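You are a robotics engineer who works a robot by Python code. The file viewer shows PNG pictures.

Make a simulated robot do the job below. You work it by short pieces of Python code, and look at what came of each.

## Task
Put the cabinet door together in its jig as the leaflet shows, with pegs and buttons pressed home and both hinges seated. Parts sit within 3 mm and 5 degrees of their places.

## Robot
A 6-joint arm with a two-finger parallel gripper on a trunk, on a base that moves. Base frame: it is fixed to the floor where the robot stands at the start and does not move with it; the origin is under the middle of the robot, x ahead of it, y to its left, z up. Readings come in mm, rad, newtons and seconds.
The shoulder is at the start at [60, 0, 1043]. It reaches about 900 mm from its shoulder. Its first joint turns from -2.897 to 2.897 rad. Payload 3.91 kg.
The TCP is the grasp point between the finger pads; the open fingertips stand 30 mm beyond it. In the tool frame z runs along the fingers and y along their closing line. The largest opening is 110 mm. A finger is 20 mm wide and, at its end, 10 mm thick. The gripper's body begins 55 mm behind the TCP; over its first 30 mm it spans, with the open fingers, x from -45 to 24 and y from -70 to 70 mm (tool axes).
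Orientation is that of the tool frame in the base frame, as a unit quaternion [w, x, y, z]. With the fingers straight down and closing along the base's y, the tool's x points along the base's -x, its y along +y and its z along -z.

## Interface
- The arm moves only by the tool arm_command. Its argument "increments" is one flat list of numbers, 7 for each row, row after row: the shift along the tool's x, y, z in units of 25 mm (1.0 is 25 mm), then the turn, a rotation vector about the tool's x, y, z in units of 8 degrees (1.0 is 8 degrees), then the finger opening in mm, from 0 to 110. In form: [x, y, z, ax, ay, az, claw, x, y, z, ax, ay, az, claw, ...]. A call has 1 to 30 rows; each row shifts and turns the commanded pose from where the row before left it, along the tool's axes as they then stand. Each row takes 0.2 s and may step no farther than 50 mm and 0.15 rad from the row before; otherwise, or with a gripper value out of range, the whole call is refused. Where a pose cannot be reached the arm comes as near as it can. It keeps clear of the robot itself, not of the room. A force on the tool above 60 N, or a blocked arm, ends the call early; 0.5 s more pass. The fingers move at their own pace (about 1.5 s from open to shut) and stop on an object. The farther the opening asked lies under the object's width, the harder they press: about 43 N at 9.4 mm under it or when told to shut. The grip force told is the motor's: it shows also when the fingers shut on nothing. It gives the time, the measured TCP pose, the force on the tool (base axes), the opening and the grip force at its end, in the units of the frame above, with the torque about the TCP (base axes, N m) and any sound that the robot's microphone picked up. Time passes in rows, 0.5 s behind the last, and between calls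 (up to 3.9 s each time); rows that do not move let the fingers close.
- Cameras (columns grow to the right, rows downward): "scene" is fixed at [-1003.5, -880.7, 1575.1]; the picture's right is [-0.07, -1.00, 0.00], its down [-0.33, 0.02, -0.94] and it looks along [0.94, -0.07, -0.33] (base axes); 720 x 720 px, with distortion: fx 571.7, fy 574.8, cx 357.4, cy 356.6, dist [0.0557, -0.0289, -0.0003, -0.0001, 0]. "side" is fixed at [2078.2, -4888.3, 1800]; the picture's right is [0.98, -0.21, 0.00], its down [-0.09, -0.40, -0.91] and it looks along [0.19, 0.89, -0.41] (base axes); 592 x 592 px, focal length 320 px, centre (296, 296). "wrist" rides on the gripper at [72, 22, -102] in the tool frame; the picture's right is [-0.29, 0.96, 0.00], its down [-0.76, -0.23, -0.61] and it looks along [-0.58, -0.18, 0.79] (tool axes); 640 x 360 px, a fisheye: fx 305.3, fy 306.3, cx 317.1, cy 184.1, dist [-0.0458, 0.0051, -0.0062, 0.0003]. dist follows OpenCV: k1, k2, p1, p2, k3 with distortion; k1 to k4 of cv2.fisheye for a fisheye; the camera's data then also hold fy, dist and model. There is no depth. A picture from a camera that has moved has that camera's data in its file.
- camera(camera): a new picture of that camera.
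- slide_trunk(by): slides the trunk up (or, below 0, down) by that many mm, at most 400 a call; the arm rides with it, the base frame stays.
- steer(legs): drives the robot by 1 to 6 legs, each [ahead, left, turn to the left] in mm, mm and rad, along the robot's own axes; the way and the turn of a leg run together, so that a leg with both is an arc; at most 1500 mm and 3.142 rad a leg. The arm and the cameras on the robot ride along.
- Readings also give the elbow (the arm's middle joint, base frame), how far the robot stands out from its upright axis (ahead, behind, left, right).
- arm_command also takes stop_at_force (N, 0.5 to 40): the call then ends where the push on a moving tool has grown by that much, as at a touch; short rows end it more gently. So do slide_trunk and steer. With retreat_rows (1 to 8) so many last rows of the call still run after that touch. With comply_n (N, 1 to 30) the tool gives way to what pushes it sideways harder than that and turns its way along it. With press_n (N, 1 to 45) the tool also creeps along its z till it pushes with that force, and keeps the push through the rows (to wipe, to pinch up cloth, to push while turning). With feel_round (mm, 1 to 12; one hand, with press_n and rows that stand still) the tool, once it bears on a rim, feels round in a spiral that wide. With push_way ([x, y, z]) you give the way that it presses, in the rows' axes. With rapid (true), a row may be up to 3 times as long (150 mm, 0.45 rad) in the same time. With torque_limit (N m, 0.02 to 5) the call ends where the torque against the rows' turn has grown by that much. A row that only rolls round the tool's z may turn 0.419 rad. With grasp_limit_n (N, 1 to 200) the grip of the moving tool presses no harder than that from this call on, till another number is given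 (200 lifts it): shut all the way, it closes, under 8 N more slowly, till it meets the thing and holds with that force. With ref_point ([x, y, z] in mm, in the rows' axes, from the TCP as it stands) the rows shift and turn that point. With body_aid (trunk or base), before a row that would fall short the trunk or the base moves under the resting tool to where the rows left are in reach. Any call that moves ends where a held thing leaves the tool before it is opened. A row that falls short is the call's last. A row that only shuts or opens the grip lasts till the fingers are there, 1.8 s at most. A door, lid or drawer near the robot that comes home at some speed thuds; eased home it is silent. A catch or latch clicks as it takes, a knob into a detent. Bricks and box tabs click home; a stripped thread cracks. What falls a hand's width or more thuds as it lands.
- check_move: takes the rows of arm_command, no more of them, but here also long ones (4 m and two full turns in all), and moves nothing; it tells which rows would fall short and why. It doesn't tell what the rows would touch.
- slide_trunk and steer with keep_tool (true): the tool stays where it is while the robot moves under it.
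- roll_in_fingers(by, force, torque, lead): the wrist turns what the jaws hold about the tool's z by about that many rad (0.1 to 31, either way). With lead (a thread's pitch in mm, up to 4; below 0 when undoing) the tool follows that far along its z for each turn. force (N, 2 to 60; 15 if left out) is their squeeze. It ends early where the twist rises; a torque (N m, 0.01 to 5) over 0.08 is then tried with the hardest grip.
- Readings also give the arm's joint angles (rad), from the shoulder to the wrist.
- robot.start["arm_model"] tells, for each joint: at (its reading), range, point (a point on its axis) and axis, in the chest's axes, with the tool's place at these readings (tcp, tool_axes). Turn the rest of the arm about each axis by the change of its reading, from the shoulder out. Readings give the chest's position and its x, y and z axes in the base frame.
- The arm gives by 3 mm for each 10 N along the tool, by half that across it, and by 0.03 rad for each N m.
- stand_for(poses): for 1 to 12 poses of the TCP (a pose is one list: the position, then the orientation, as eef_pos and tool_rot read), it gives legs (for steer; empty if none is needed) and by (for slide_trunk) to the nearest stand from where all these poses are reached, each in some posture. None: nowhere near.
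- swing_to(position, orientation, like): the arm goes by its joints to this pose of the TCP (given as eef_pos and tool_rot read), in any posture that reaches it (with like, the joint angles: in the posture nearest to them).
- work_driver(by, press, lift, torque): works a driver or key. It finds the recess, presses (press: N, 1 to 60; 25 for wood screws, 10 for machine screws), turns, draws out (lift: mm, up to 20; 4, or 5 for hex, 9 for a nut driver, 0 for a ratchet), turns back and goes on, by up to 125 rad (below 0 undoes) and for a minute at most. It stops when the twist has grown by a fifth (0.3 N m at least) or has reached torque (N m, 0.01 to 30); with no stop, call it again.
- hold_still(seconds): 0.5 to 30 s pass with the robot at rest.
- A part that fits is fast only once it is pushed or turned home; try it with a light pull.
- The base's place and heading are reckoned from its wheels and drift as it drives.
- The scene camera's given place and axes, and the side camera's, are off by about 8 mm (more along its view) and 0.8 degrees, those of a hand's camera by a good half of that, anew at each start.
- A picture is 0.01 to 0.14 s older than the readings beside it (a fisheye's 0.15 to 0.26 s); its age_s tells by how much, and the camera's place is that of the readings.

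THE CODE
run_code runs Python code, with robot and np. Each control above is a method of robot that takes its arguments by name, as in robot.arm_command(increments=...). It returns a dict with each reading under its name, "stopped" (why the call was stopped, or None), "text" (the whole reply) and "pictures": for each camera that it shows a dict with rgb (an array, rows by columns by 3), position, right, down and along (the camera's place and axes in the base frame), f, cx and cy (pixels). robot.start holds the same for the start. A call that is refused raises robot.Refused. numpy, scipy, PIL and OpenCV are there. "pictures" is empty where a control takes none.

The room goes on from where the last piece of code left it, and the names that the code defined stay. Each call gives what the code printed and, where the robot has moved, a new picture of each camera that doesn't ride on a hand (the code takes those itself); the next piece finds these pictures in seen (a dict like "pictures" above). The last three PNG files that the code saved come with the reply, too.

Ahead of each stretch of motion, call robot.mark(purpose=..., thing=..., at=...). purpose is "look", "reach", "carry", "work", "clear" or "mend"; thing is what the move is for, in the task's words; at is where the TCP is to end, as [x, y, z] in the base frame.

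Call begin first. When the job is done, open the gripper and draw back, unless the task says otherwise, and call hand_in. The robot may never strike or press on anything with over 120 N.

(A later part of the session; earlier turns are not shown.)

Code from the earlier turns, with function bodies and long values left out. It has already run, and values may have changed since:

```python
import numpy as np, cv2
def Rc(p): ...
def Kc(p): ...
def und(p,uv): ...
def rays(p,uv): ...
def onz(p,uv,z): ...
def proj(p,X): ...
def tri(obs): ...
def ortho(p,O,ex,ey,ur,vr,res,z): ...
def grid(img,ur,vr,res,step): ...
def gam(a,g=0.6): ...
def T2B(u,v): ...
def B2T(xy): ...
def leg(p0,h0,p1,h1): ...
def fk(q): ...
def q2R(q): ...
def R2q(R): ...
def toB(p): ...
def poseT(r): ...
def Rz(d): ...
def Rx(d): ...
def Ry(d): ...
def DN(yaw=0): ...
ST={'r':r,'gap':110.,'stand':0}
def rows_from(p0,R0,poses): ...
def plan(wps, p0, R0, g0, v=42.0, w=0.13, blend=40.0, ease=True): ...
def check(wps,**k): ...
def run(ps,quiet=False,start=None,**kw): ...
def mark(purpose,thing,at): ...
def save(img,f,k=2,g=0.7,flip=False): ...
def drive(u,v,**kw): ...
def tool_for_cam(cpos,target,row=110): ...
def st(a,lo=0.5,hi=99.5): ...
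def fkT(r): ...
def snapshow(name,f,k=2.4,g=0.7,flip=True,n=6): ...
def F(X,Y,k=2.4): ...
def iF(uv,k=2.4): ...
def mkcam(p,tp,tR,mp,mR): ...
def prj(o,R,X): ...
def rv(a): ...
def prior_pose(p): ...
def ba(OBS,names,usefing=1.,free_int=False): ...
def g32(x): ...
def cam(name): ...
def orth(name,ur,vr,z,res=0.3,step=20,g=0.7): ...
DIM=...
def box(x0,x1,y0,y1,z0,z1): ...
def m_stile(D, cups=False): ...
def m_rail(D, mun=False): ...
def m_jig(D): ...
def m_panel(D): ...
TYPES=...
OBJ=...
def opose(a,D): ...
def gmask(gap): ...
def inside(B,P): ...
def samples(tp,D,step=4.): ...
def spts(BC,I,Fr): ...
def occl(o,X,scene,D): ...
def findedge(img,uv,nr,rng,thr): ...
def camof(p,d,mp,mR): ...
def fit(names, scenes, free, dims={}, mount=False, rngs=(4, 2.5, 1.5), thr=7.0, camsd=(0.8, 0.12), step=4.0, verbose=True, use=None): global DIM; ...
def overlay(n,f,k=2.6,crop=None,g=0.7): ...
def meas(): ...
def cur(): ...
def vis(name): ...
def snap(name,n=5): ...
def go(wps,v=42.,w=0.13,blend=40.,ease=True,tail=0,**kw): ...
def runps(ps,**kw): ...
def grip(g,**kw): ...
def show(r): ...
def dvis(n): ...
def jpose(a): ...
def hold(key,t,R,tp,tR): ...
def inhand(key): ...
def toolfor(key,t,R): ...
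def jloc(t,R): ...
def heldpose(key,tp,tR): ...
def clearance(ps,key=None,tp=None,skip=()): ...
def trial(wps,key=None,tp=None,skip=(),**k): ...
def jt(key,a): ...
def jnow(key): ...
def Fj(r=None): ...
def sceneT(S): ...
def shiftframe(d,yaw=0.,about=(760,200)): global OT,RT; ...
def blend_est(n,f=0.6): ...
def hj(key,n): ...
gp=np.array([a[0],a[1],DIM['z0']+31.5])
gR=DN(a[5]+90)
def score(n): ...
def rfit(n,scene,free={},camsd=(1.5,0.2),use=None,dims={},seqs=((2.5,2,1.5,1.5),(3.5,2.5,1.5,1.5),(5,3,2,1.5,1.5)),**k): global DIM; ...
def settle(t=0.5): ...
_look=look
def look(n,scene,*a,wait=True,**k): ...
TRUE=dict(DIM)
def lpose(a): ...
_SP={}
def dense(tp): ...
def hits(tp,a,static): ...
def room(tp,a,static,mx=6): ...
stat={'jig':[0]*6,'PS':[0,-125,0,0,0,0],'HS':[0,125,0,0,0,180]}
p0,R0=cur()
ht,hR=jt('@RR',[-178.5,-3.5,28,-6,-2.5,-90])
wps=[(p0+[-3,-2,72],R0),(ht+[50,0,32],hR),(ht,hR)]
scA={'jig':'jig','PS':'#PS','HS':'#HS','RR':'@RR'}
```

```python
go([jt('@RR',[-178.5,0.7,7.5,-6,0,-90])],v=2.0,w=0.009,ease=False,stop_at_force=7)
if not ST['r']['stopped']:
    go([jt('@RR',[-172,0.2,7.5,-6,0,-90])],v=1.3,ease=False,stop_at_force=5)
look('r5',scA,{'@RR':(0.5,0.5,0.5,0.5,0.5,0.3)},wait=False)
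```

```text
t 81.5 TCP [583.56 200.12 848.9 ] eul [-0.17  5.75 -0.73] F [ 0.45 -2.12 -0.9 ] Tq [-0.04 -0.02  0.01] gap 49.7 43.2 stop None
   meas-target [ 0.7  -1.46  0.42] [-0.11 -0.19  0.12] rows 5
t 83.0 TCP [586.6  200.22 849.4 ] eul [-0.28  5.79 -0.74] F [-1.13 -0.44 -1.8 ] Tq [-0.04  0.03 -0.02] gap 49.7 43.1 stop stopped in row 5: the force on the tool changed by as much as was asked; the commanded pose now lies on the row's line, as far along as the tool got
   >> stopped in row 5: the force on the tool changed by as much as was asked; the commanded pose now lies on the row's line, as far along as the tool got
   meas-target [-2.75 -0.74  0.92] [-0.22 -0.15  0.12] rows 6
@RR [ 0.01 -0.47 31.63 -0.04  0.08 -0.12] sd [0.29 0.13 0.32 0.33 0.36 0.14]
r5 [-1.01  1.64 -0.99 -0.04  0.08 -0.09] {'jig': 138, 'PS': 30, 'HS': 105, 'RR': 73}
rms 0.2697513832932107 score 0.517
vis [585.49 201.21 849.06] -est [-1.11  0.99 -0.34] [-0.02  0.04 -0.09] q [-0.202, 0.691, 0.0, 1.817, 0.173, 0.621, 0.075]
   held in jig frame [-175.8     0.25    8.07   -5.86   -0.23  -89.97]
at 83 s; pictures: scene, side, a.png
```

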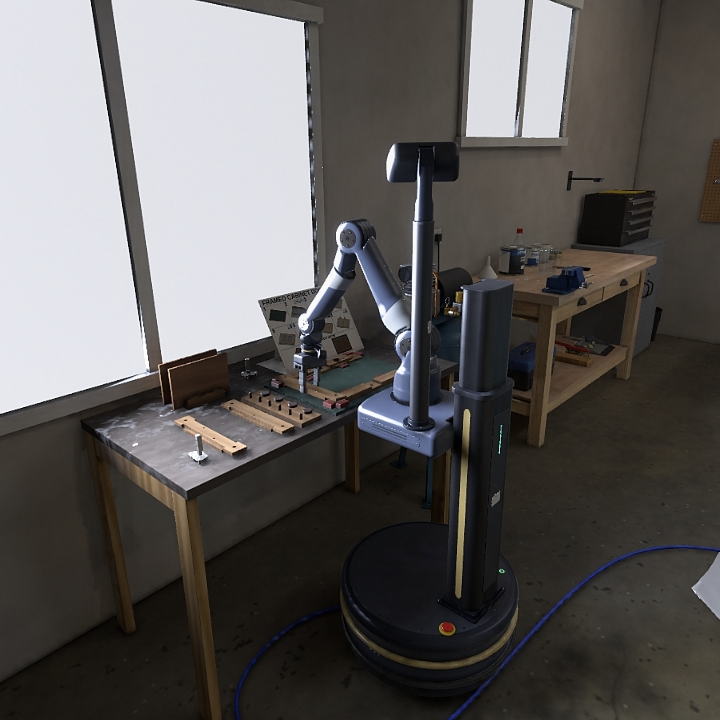

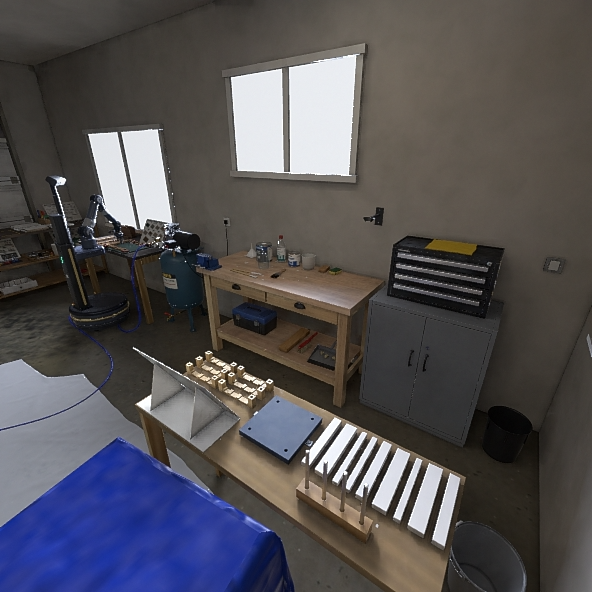

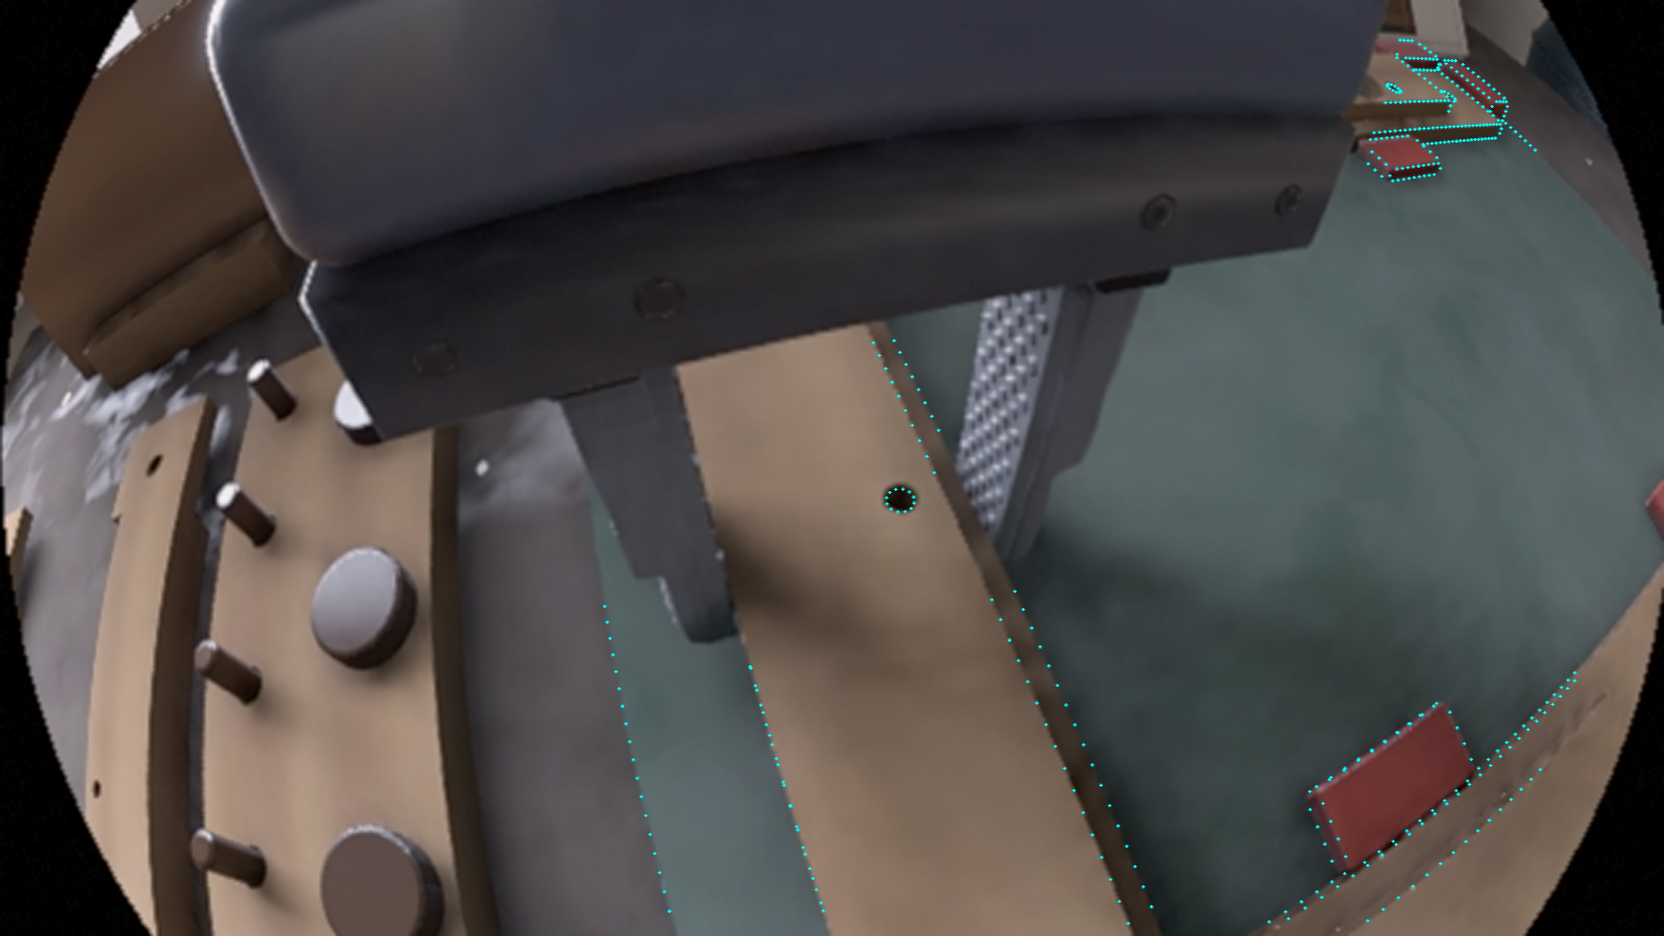

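```python
go([jt('@RR',[-174.2,0.1,5,0,0,-90]),jt('@RR',[-174.6,0,-3.5,0,0,-90])],v=2.2,w=0.03,blend=1,ease=False,stop_at_force=10)
look('r6',scA,{'@RR':(0.5,0.5,0.5,0.5,0.5,0.3)},wait=False)
```

```text
t 85.3 TCP [584.91 200.06 842.6 ] eul [ 0.15  0.06 -0.81] F [-0.07 -0.35 -1.2 ] Tq [-0.    0.01 -0.08] gap 49.7 43.6 stop stopped in row 8: the force on the tool changed by as much as was asked; the commanded pose now lies on the row's line, as far along as the tool got
   >> stopped in row 8: the force on the tool changed by as much as was asked; the commanded pose now lies on the row's line, as far along as the tool got
   meas-target [ 1.46 -0.81  5.  ] [0.23 0.1  0.03] rows 8
@RR [-0.03 -0.45 31.63 -0.06  0.07 -0.06] sd [0.28 0.13 0.31 0.33 0.36 0.14]
r6 [-1.47  0.75 -1.28 -0.04  0.05 -0.03] {'jig': 154, 'PS': 37, 'HS': 100, 'RR': 78}
rms 0.2697927372196297 score 0.506
vis [583.53 200.67 841.41] -est [-1.38  0.61 -1.19] [-0.12  0.01 -0.03] q [-0.26, 0.714, 0.0, 1.805, 0.0, 0.621, 0.272]
   held in jig frame [-174.6    -0.1     0.31   -0.13    0.1   -89.94]
at 85 s; pictures: scene, side, a.png
```

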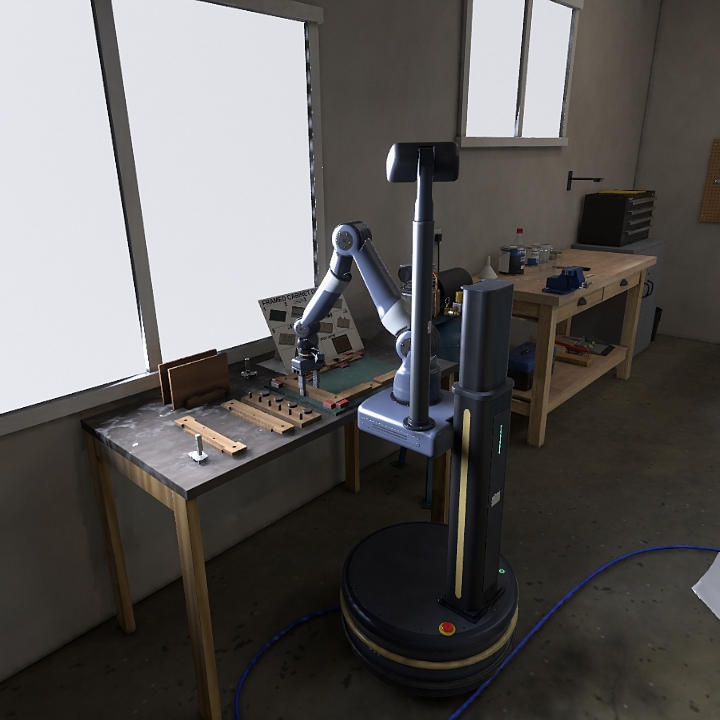

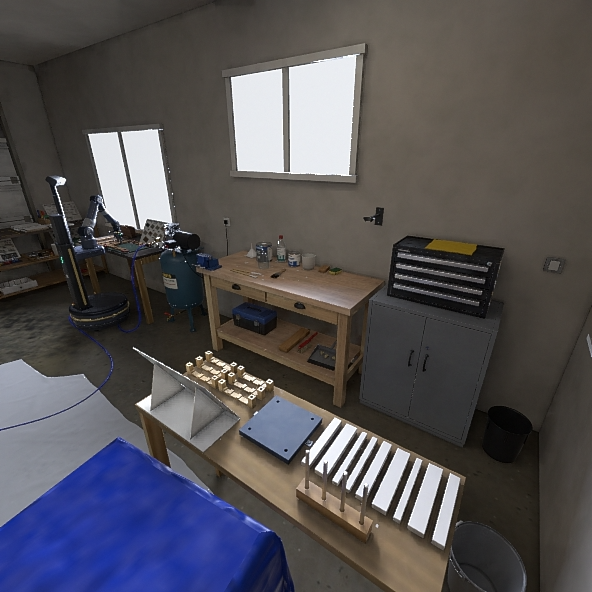

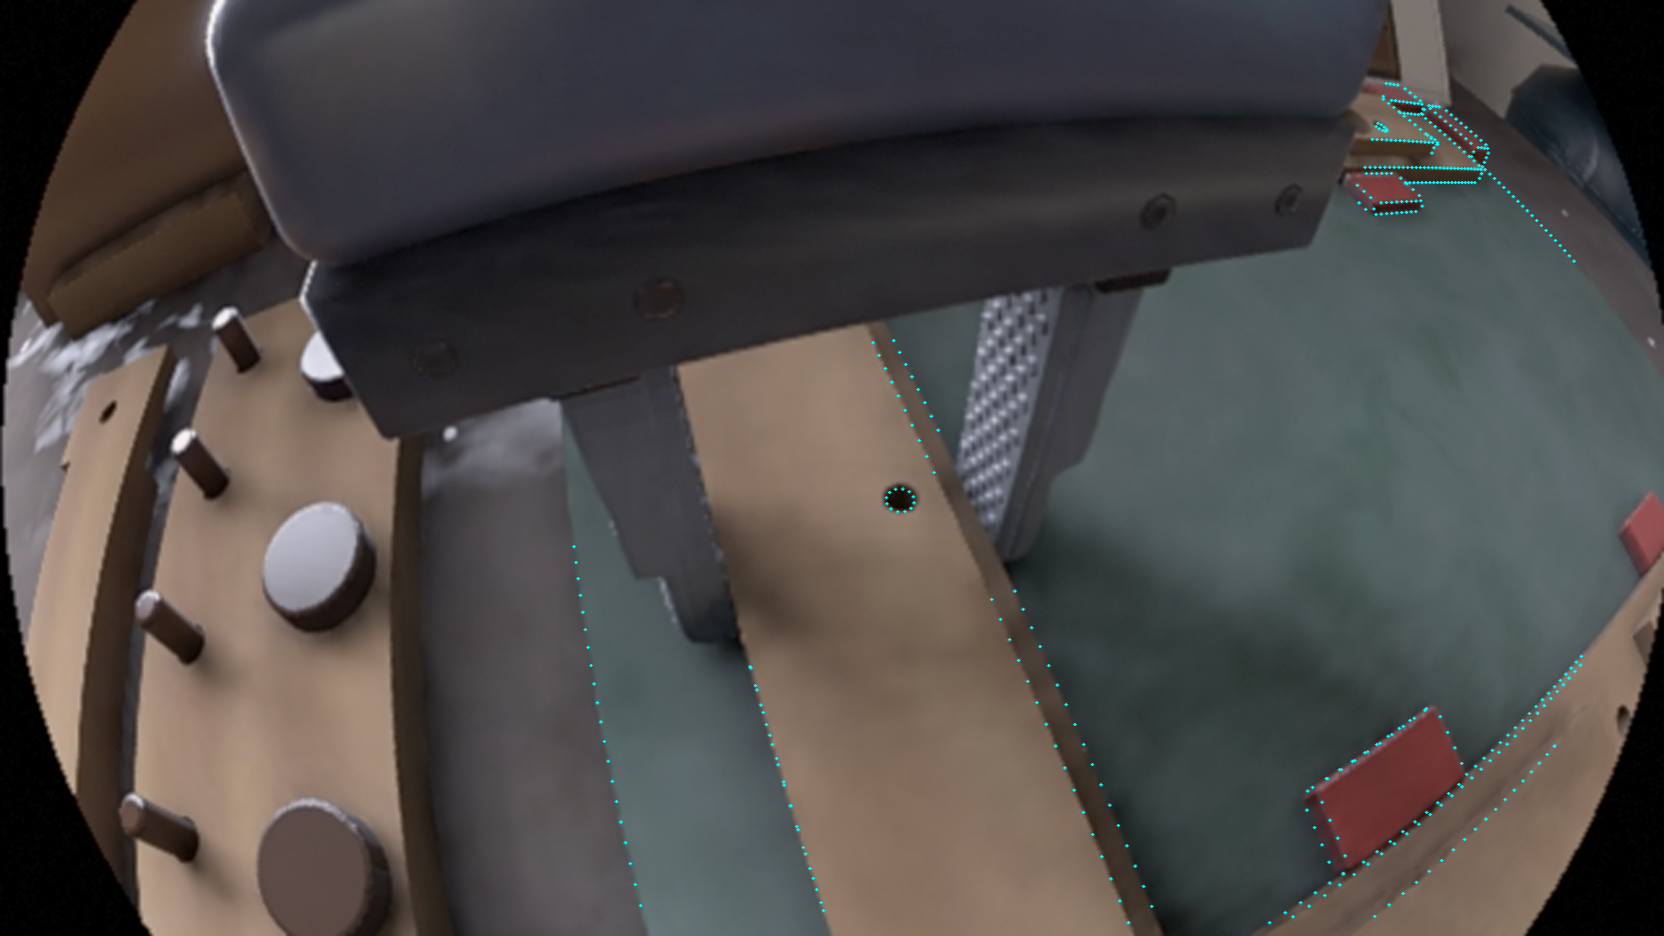

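```python
OBJ['#RR']=[-174.8,0,0,0,0,-90]
p0,R0=cur()
mark('clear','the first rail',p0+[0,0,60]);grip(64)
a=OBJ['LR'];gp=np.array([a[0],a[1],DIM['z0']+31.8]);gR=DN(a[5]-90)
mark('reach','the second rail',gp)
go([(p0+[0,0,62],R0,64),((470,190,925),gR)])
scB={'jig':'jig','PS':'#PS','HS':'#HS','RR':'#RR','LR':'LR','MU':'MU'}
look('l0',scB,{'#RR':(0.5,0.5,1,0,0.3,0.2)},f='b.png');blend_est('l0')
go([(gp+[12,0,72],gR,64),(gp+[0,0,28],gR,64)])
look('l1',scB,use=['LR','MU','RR'])
```

```text
t 85.8 TCP [584.91 200.2  842.6 ] eul [ 0.    0.   -0.81] F [-0.08  0.49  1.5 ] Tq [0.02 0.08 0.  ] gap 63.8 0.2 stop None
   >> mean force: [-0.22, -0.06, 0.08]
   meas-target [ 1.38 -0.47  1.19] [-0.03 -0.07  0.03] rows 1
t 87.6 TCP [470.57 187.24 927.  ] eul [ 0.53 -0.21 -0.92] F [ 0.13  0.57 -0.2 ] Tq [ 0.02 -0.02  0.03] gap 63.7 0.1 stop None
   meas-target [ 0.57 -2.76  2.  ] [ 0.53 -0.22 -0.33] rows 6
#RR [-174.47   -0.04    0.61    0.     -0.06  -89.96] sd [0.29 0.21 0.49 0.   0.23 0.14]
l0 [-1.14  1.96 -1.5  -0.02  0.07  0.01] {'jig': 274, 'PS': 179, 'HS': 239, 'RR': 114, 'LR': 147, 'MU': 188}
rms 0.24829727893317408 score 0.531
vis [469.46 188.89 924.89] -est [-0.54 -1.11 -0.11] [ 0.41 -0.01 -0.27] q [-0.534, 0.583, 0.0, 1.66, -0.007, 0.894, 0.552]
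t 89.4 TCP [350.29 192.94 860.7 ] eul [-0.04 -0.11 -0.3 ] F [ 0.42  0.29 -0.5 ] Tq [ 0.04 -0.01  0.  ] gap 63.7 0.0 stop None
   meas-target [ 0.76 -1.55  2.68] [-0.04 -0.11  0.29] rows 5
l1 [-1.05  1.04 -0.81  0.01  0.05 -0.1 ] {'RR': 129, 'LR': 160, 'MU': 191}
rms 0.23448935392894735 score 0.835
vis [349.15 193.5  859.16] -est [-0.37 -0.99  1.15] [-0.03  0.06  0.14] q [-0.737, 0.862, 0.0, 1.401, 0.0, 0.878, 0.744]
at 90 s; pictures: scene, side, b.png, a.png
```

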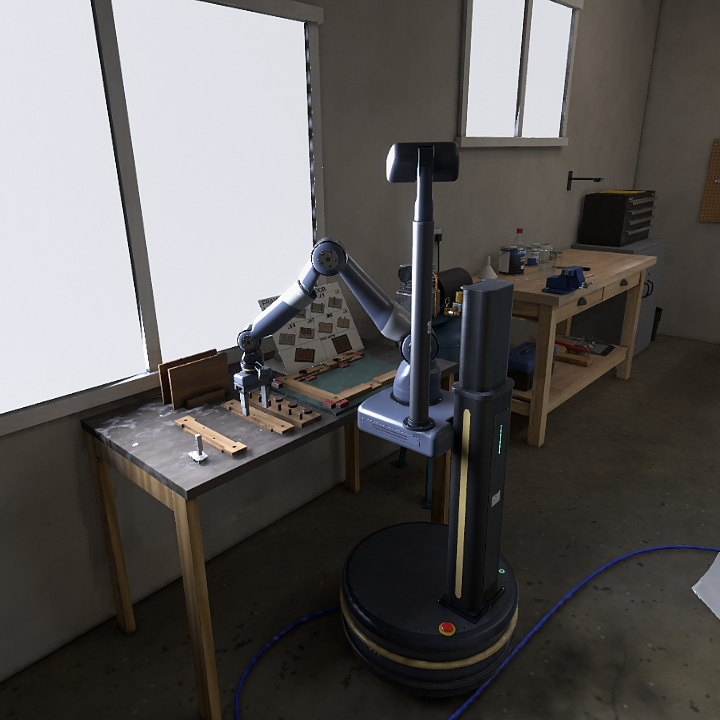

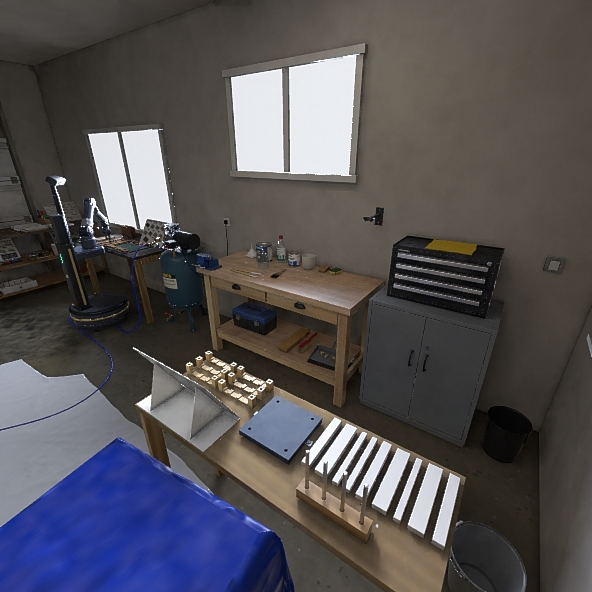

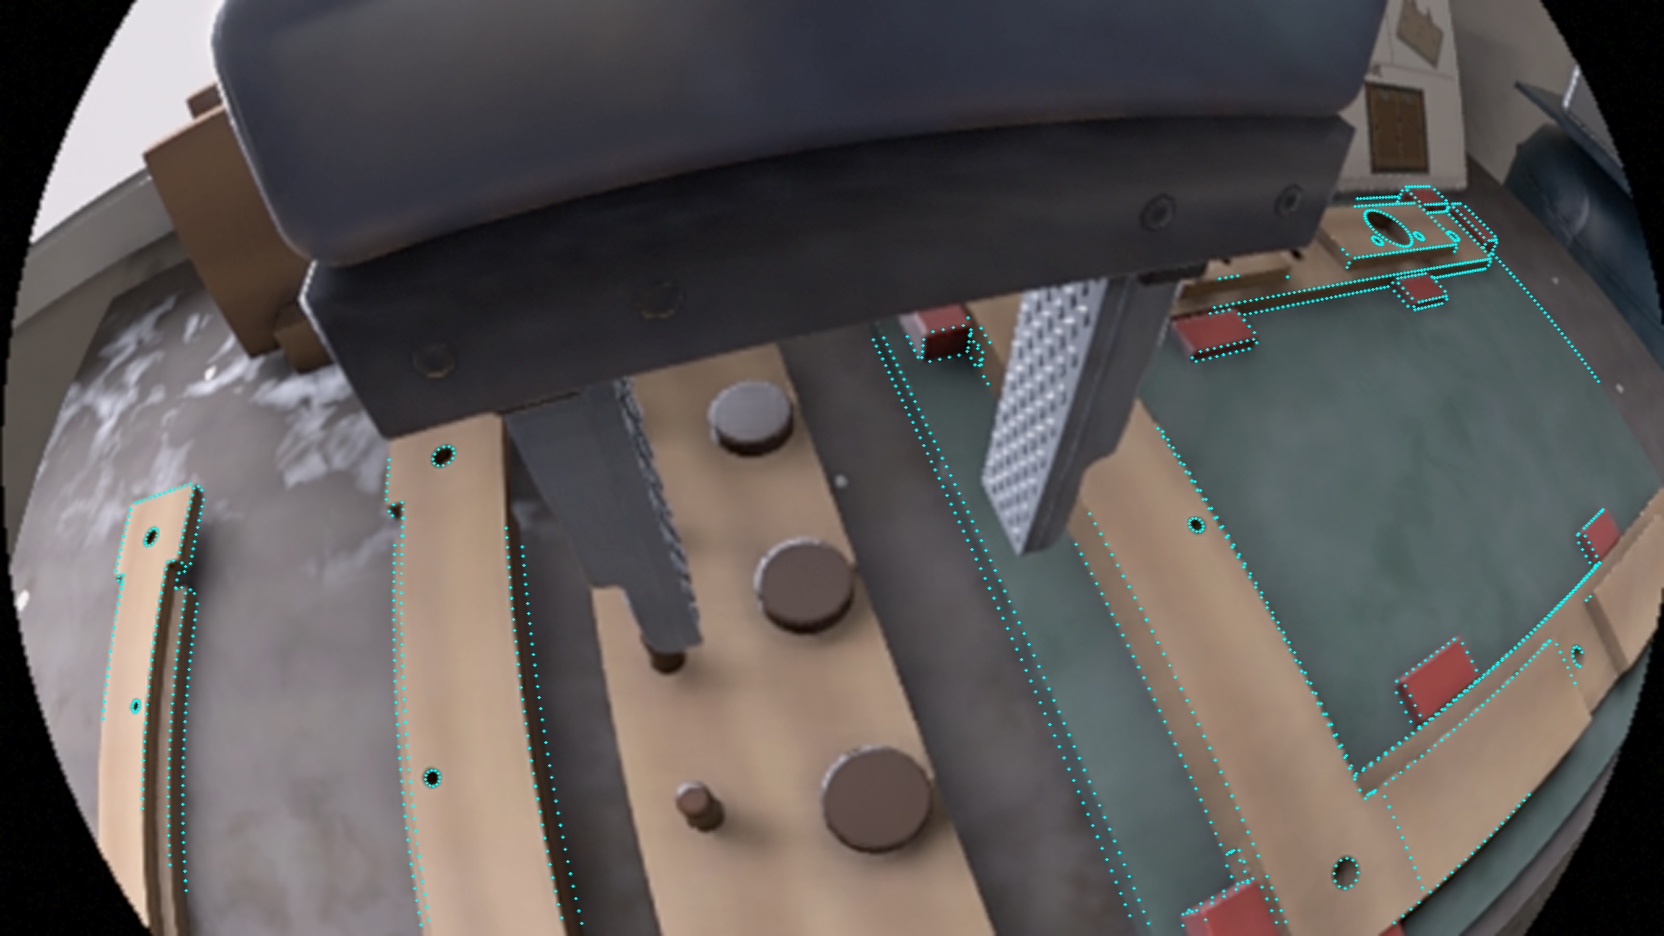

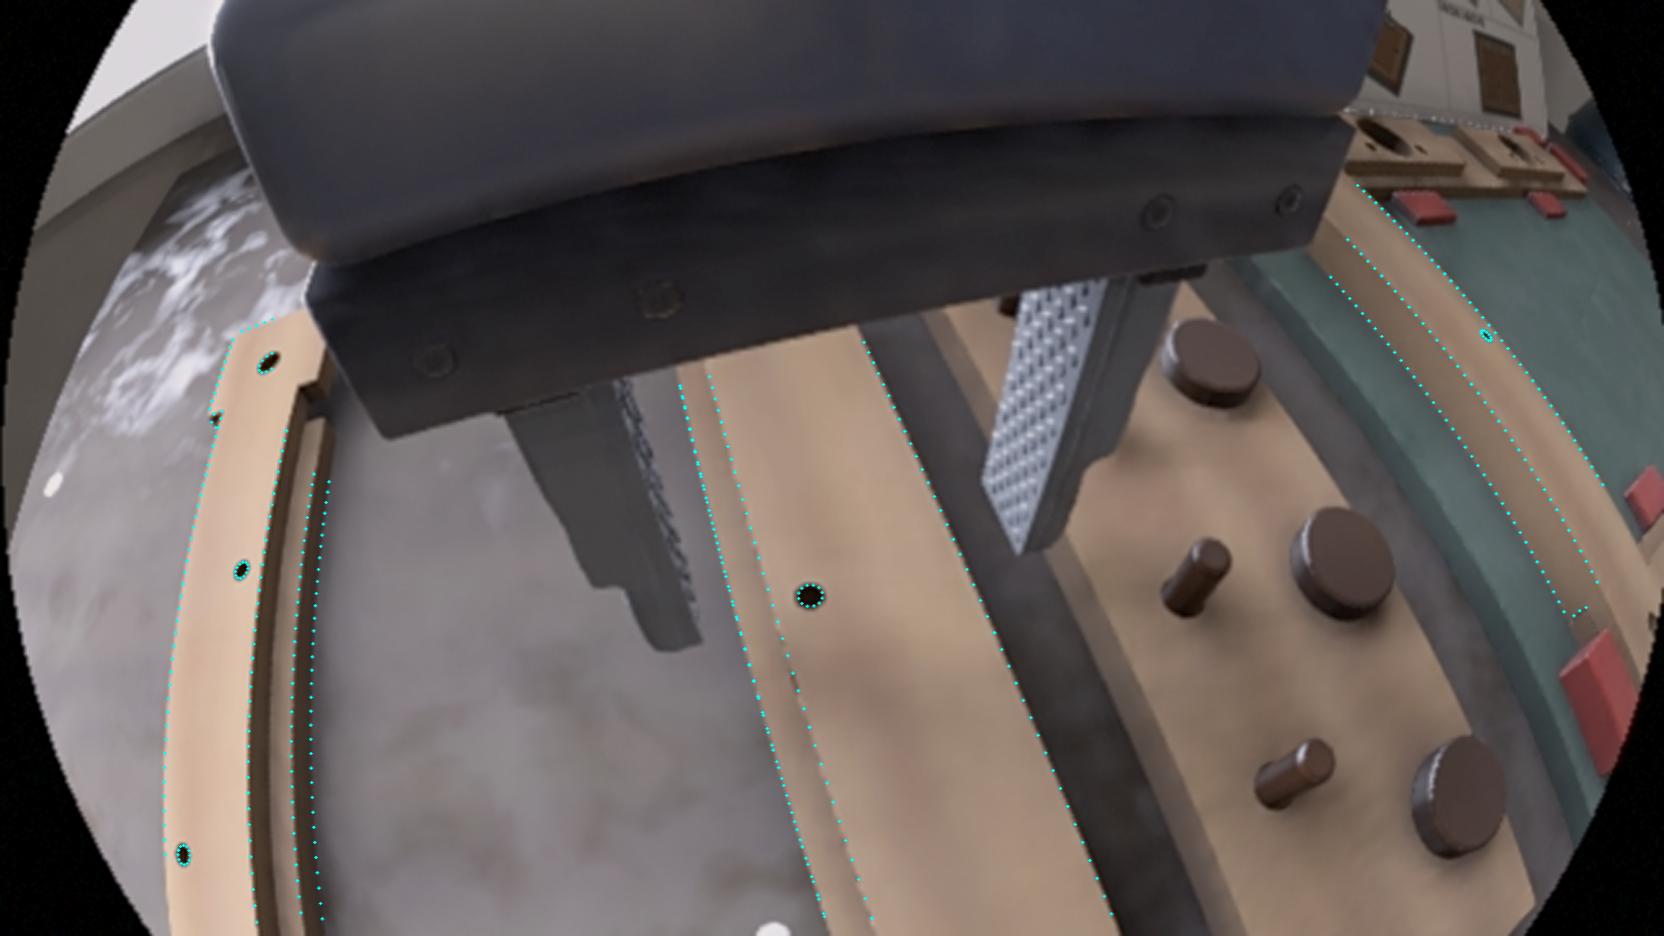

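```python
OBJ['#RR']=[-174.6,0,0,0,0,-90]
blend_est('l1')
go([(gp,gR,64)],v=10)
grip(0)
hold('@LR',*opose(OBJ['LR'],DIM),*cur())
look('l2',{'MU':'MU','LR':'@LR'},{'@LR':(1.5,1,1.5,0.3,0.3,0.3)},wait=False,f='b.png')
p0,R0=cur()
ht,hR=jt('@LR',[179,-3.5,28,-6,2.5,90])
wps=[(p0+[0,0,78],R0),(ht+[-60,0,34],hR),(ht,hR)];trial(wps,'@LR','LR',v=42,w=0.11)
mark('carry','the second rail',ht-[0,0,28])
go(wps,v=42,w=0.11)
scC={'jig':'jig','PS':'#PS','HS':'#HS','RR':'#RR','LR':'@LR'}
look('l3',scC,{'@LR':(0.5,0.5,0.5,0.5,0.5,0.3)})
```

```text
t 91.0 TCP [351.85 192.25 829.9 ] eul [-0.11  0.04 -0.3 ] F [-0.5   0.21  0.6 ] Tq [ 0.01  0.06 -0.04] gap 63.7 0.1 stop None
   meas-target [ 2.32 -2.24 -0.12] [-0.11  0.04  0.29] rows 4
t 92.3 TCP [352.06 192.33 830.1 ] eul [-0.04 -0.11 -0.3 ] F [ 1.56 -0.27  1.7 ] Tq [ 0.23 -0.02 -0.07] gap 49.6 42.6 stop None
   >> mean force: [0.17, 0.07, 1.51]
   meas-target [ 2.53 -2.17  0.08] [-0.04 -0.11  0.29] rows 1
@LR [-0.04 -0.48 31.46 -0.09 -0.03 -0.05] sd [0.31 0.11 0.31 0.26 0.25 0.11]
l2 [-2.02  2.09 -0.39 -0.   -0.09 -0.21] {'MU': 188, 'LR': 85}
rms 0.29924022567618047 score 0.821
vis [349.84 194.77 829.52] -est [ 0.31  0.28 -0.49] [ 0.   -0.14  0.08] q [-0.735, 0.92, 0.0, 1.403, 0.0, 0.817, 0.74]
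   held in jig frame [-408.01   -9.92  -11.41   -0.23   -0.04   90.4 ]
clearance {'panels': (90, 1), 'hingeA': (147, 0), 'hingeB': (126, 5), 'pegs': (18, 0), 'chest': (92, 13), 'armbase': (137, 11), 'leaflet': (61, 16)}
17 every row is in reach
t 96.8 TCP [935.03 193.01 871.4 ] eul [-2.55 -5.77 -0.85] F [ 0.28  0.57 -1.4 ] Tq [-0.01  0.01  0.01] gap 49.6 43.0 stop None
   meas-target [1.29 0.21 2.71] [-0.    0.13 -0.07] rows 17
@LR [-0.11 -0.53 31.58 -0.   -0.09 -0.07] sd [0.28 0.13 0.31 0.34 0.33 0.12]
l3 [ 0.06 -0.98 -0.03  0.04 -0.13  0.03] {'jig': 55, 'HS': 141, 'LR': 83}
rms 0.27867816808939944 score 0.683
vis [934.93 192.37 870.76] -est [ 1.19 -0.43  2.07] [ 0.08  0.   -0.02] q [0.545, 0.744, 0.0, 1.607, -0.155, 0.784, -0.421]
   held in jig frame [180.26  -3.81  29.96  -5.91   2.36  89.84]
at 97 s; pictures: scene, side, b.png, a.png
```

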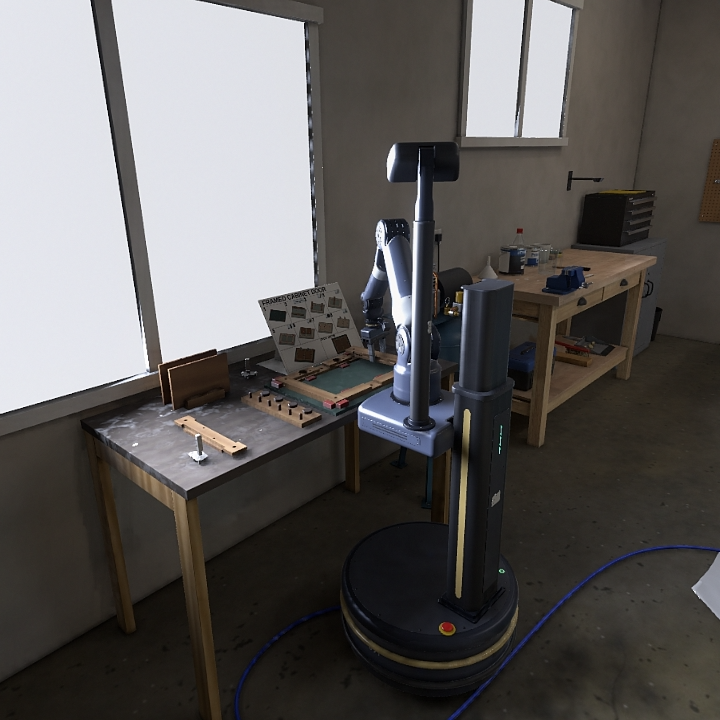

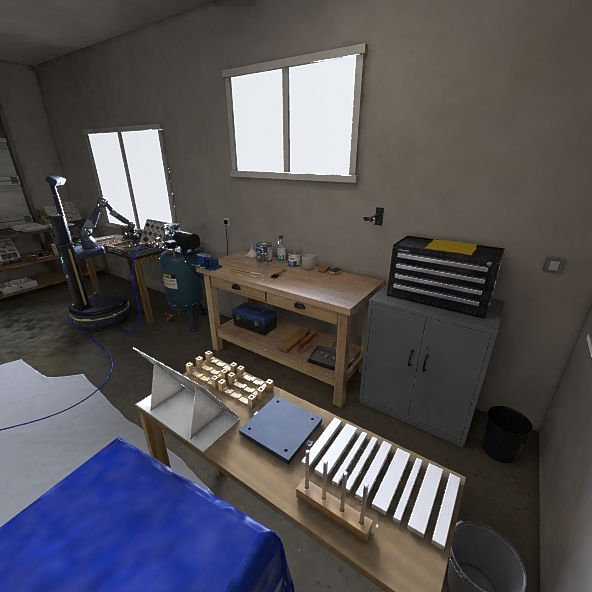

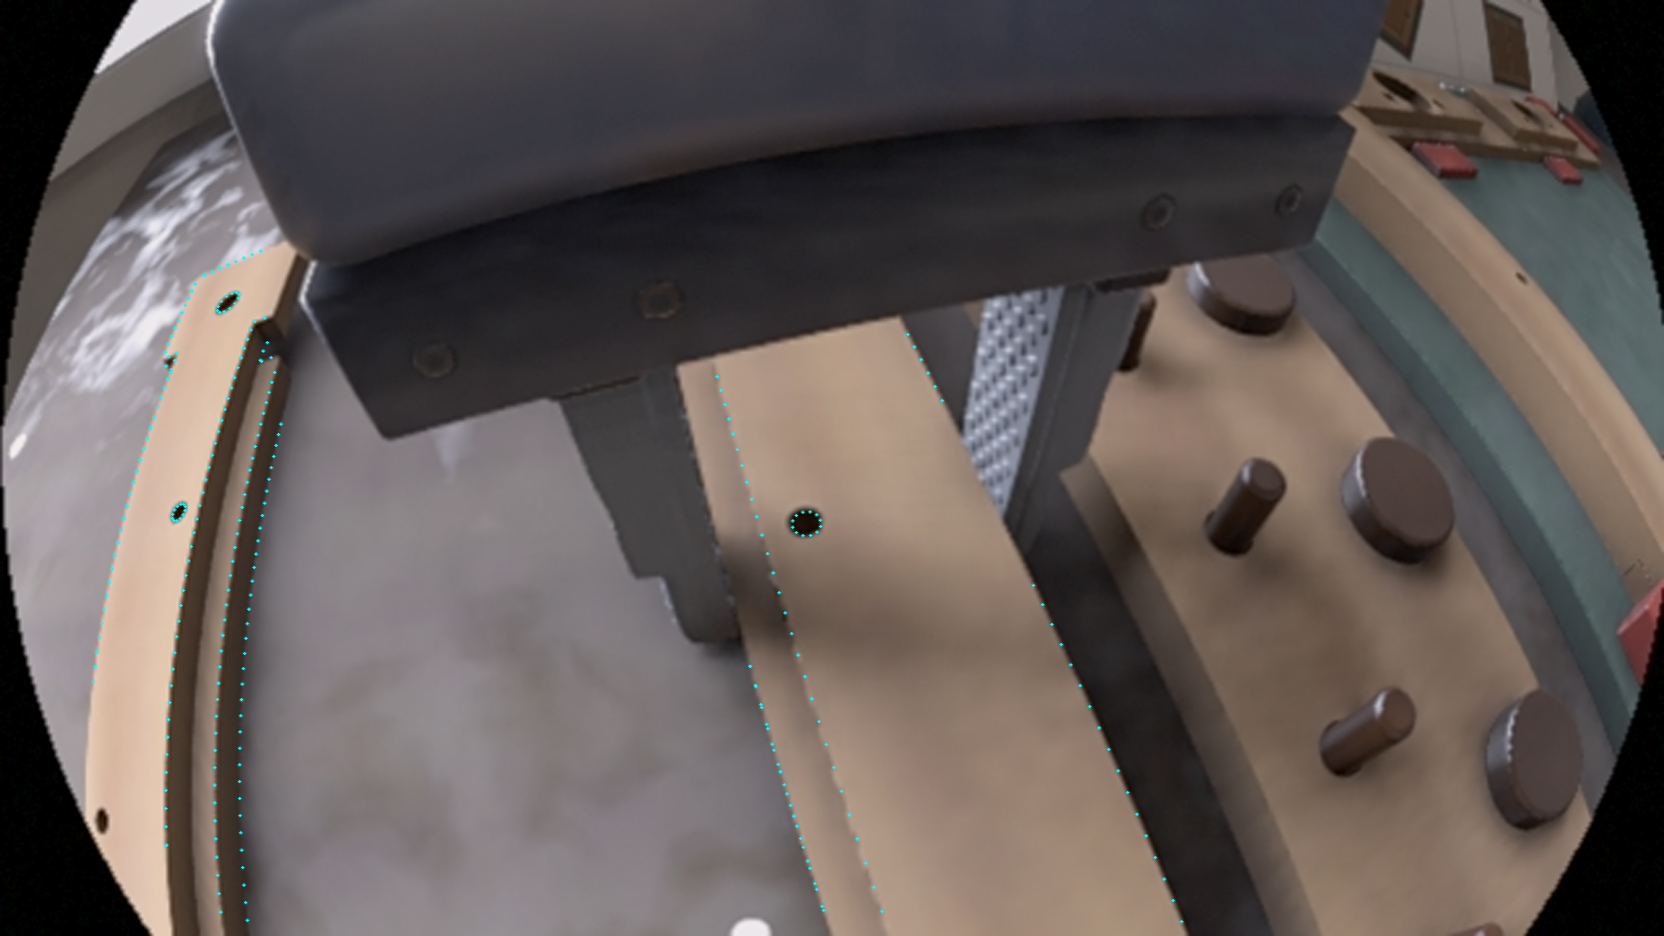

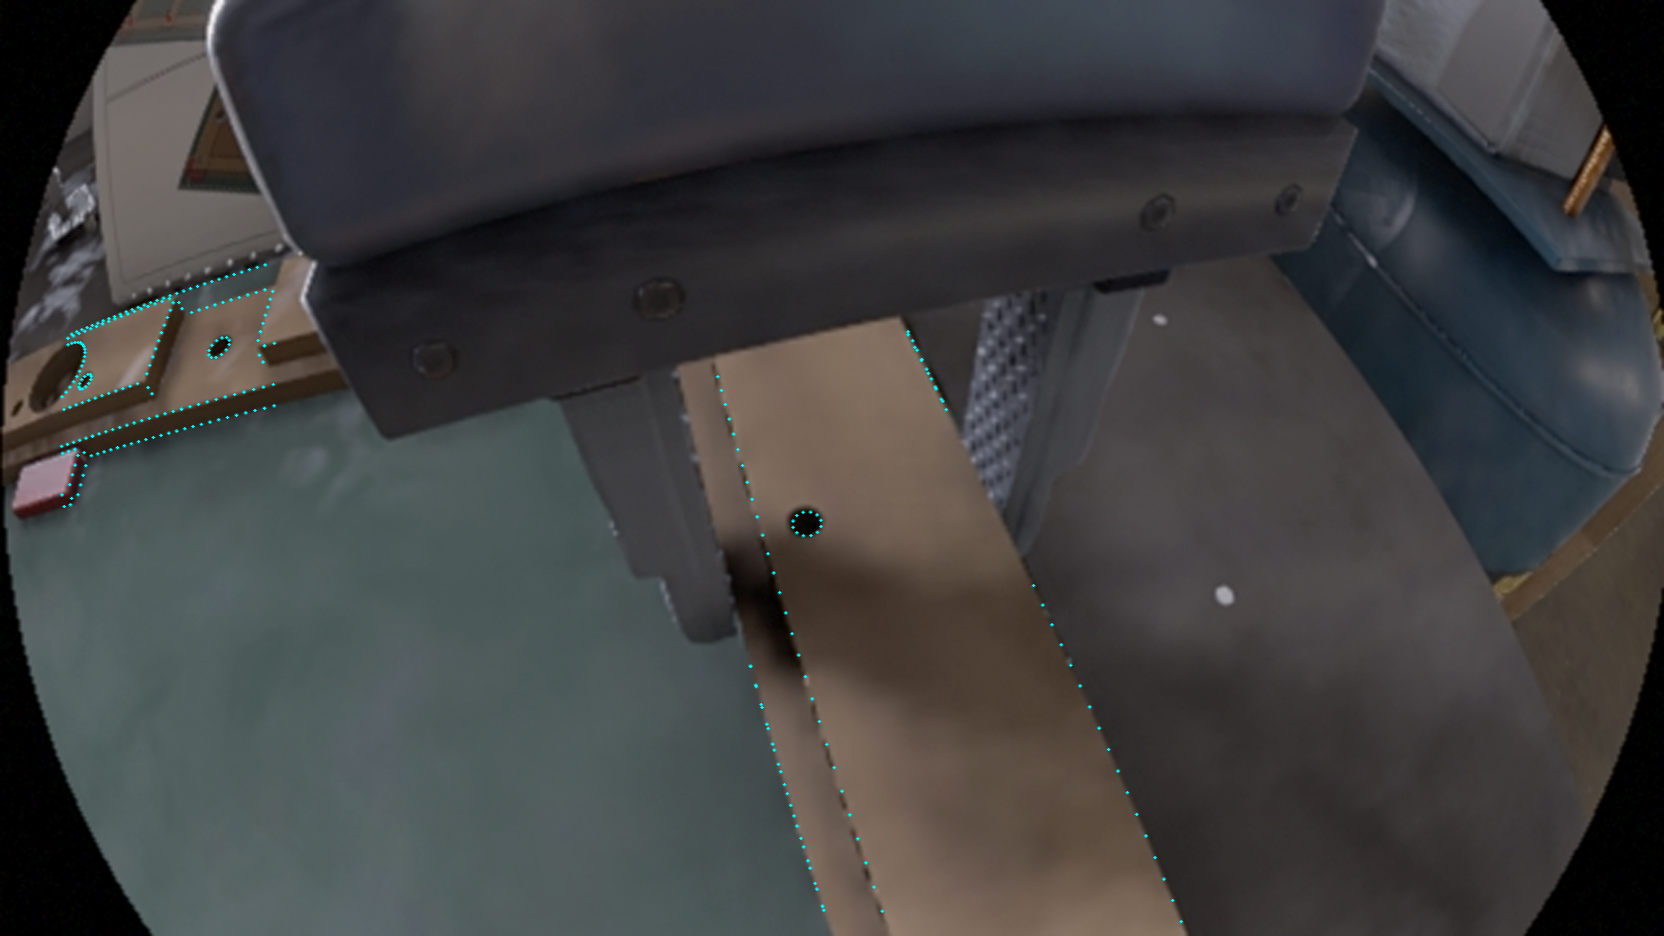

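```python
fH={'@LR':(0.5,0.5,0.5,0.5,0.5,0.3)}
def seat_rail():
    blend_est('l3',0.7)
    go([jt('@LR',[179,-3.5,13,-6,2.5,90])],v=6,stop_at_force=5)
    if ST['r']['stopped']: return
    go([jt('@LR',[179,3.5,13,-6,2.5,90])],v=1.3,ease=False,stop_at_force=3)
    look('l4',scC,fH,wait=False);a=hj('@LR','l4')
    if not ST['r']['stopped'] or abs(a[1])>1.2: return
    go([jt('@LR',[178.5,0.8,7.5,-6,0,90])],v=2.0,w=0.009,ease=False,stop_at_force=7)
    if ST['r']['stopped']: return
    go([jt('@LR',[172,0.3,7.5,-6,0,90])],v=1.3,ease=False,stop_at_force=5)
    look('l5',scC,fH,wait=False);a=hj('@LR','l5')
    if abs(a[0]-175.7)>1.3 or a[2]>10.5: return
    go([jt('@LR',[a[0]-1.6,0.1,5,0,0,90]),jt('@LR',[a[0]-1.0,0,-3.5,0,0,90])],v=2.2,w=0.03,blend=1,ease=False,stop_at_force=10)
    look('l6',scC,fH,wait=False)
seat_rail()
```

```text
t 98.5 TCP [933.26 193.06 852.  ] eul [-2.34 -5.86 -0.86] F [-0.14 -0.14 -0.5 ] Tq [0.1 0.  0. ] gap 49.6 43.0 stop None
   meas-target [-0.36  0.29 -1.8 ] [ 0.27  0.13 -0.08] rows 4
t 100.0 TCP [933.03 194.82 852.9 ] eul [-2.49 -5.92 -0.75] F [-0.32 -2.62 -1.9 ] Tq [-0.04 -0.   -0.01] gap 49.6 42.6 stop stopped in row 5: the force on the tool changed by as much as was asked; the commanded pose now lies on the row's line, as far along as the tool got
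   >> stopped in row 5: the force on the tool changed by as much as was asked; the commanded pose now lies on the row's line, as far along as the tool got
   meas-target [-0.71 -4.95 -0.9 ] [0.12 0.08 0.02] rows 6
@LR [-0.18 -0.54 31.64  0.03 -0.11 -0.09] sd [0.28 0.13 0.31 0.35 0.33 0.13]
l4 [-0.75  0.35 -0.64  0.   -0.03 -0.02] {'jig': 19, 'HS': 114, 'LR': 85}
rms 0.2367912990290589 score 0.645
vis [932.67 195.36 852.12] -est [-0.35  0.54 -0.78] [-0.09  0.05 -0.07] q [0.541, 0.784, 0.0, 1.606, -0.162, 0.747, -0.407]
   held in jig frame [177.95  -0.84  11.25  -5.84   2.45  89.81]
t 101.2 TCP [934.67 193.21 847.5 ] eul [-0.64 -5.92 -0.69] F [ 0.12 -4.6  -2.4 ] Tq [-0.22  0.   -0.03] gap 49.6 42.5 stop None
   meas-target [ 1.54 -2.43 -0.89] [-0.52  0.12  0.12] rows 5
t 103.0 TCP [931.47 194.8  849.2 ] eul [-0.51 -6.22 -0.8 ] F [ 0.1  -2.47 -0.8 ] Tq [-0.03  0.01 -0.01] gap 49.6 43.1 stop stopped in row 6: the force on the tool changed by as much as was asked; the commanded pose now lies on the row's line, as far along as the tool got
   >> stopped in row 6: the force on the tool changed by as much as was asked; the commanded pose now lies on the row's line, as far along as the tool got
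   meas-target [ 4.84 -0.45  0.81] [-0.39 -0.18  0.02] rows 6
@LR [-0.2  -0.55 31.69  0.05 -0.11 -0.09] sd [0.27 0.13 0.31 0.35 0.33 0.13]
l5 [-0.47  0.75 -1.04  0.01 -0.09 -0.03] {'jig': 16, 'HS': 118, 'LR': 83}
rms 0.2422085267234825 score 0.642
vis [930.72 194.76 847.92] -est [-0.75 -0.04 -1.28] [-0.04 -0.13 -0.07] q [0.541, 0.777, 0.0, 1.639, -0.157, 0.684, -0.408]
   held in jig frame [176.29  -0.33   7.01  -6.31   0.42  89.95]
t 105.3 TCP [932.69 193.76 843.2 ] eul [-0.15 -0.06 -0.66] F [ 0.31 -1.98 -1.1 ] Tq [ 0.01  0.02 -0.04] gap 49.6 43.6 stop stopped in row 8: the force on the tool changed by as much as was asked; the commanded pose now lies on the row's line, as far along as the tool got
   >> stopped in row 8: the force on the tool changed by as much as was asked; the commanded pose now lies on the row's line, as far along as the tool got
   meas-target [-0.51 -1.06  5.54] [-0.04 -0.02  0.21] rows 8
@LR [-0.31 -0.54 31.64  0.06 -0.1  -0.11] sd [0.26 0.13 0.3  0.34 0.32 0.12]
l6 [-0.17  0.66 -1.12  0.04 -0.06 -0.08] {'jig': 44, 'HS': 146, 'LR': 85}
rms 0.23592080909554997 score 0.673
vis [932.68 195.01 841.71] -est [-0.01  1.25 -1.49] [-0.    0.   -0.15] q [0.59, 0.806, 0.0, 1.597, -0.002, 0.74, -0.576]
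   held in jig frame [174.77   0.27   0.59  -0.     0.05  90.04]
at 105 s; pictures: scene, side, a.png
```

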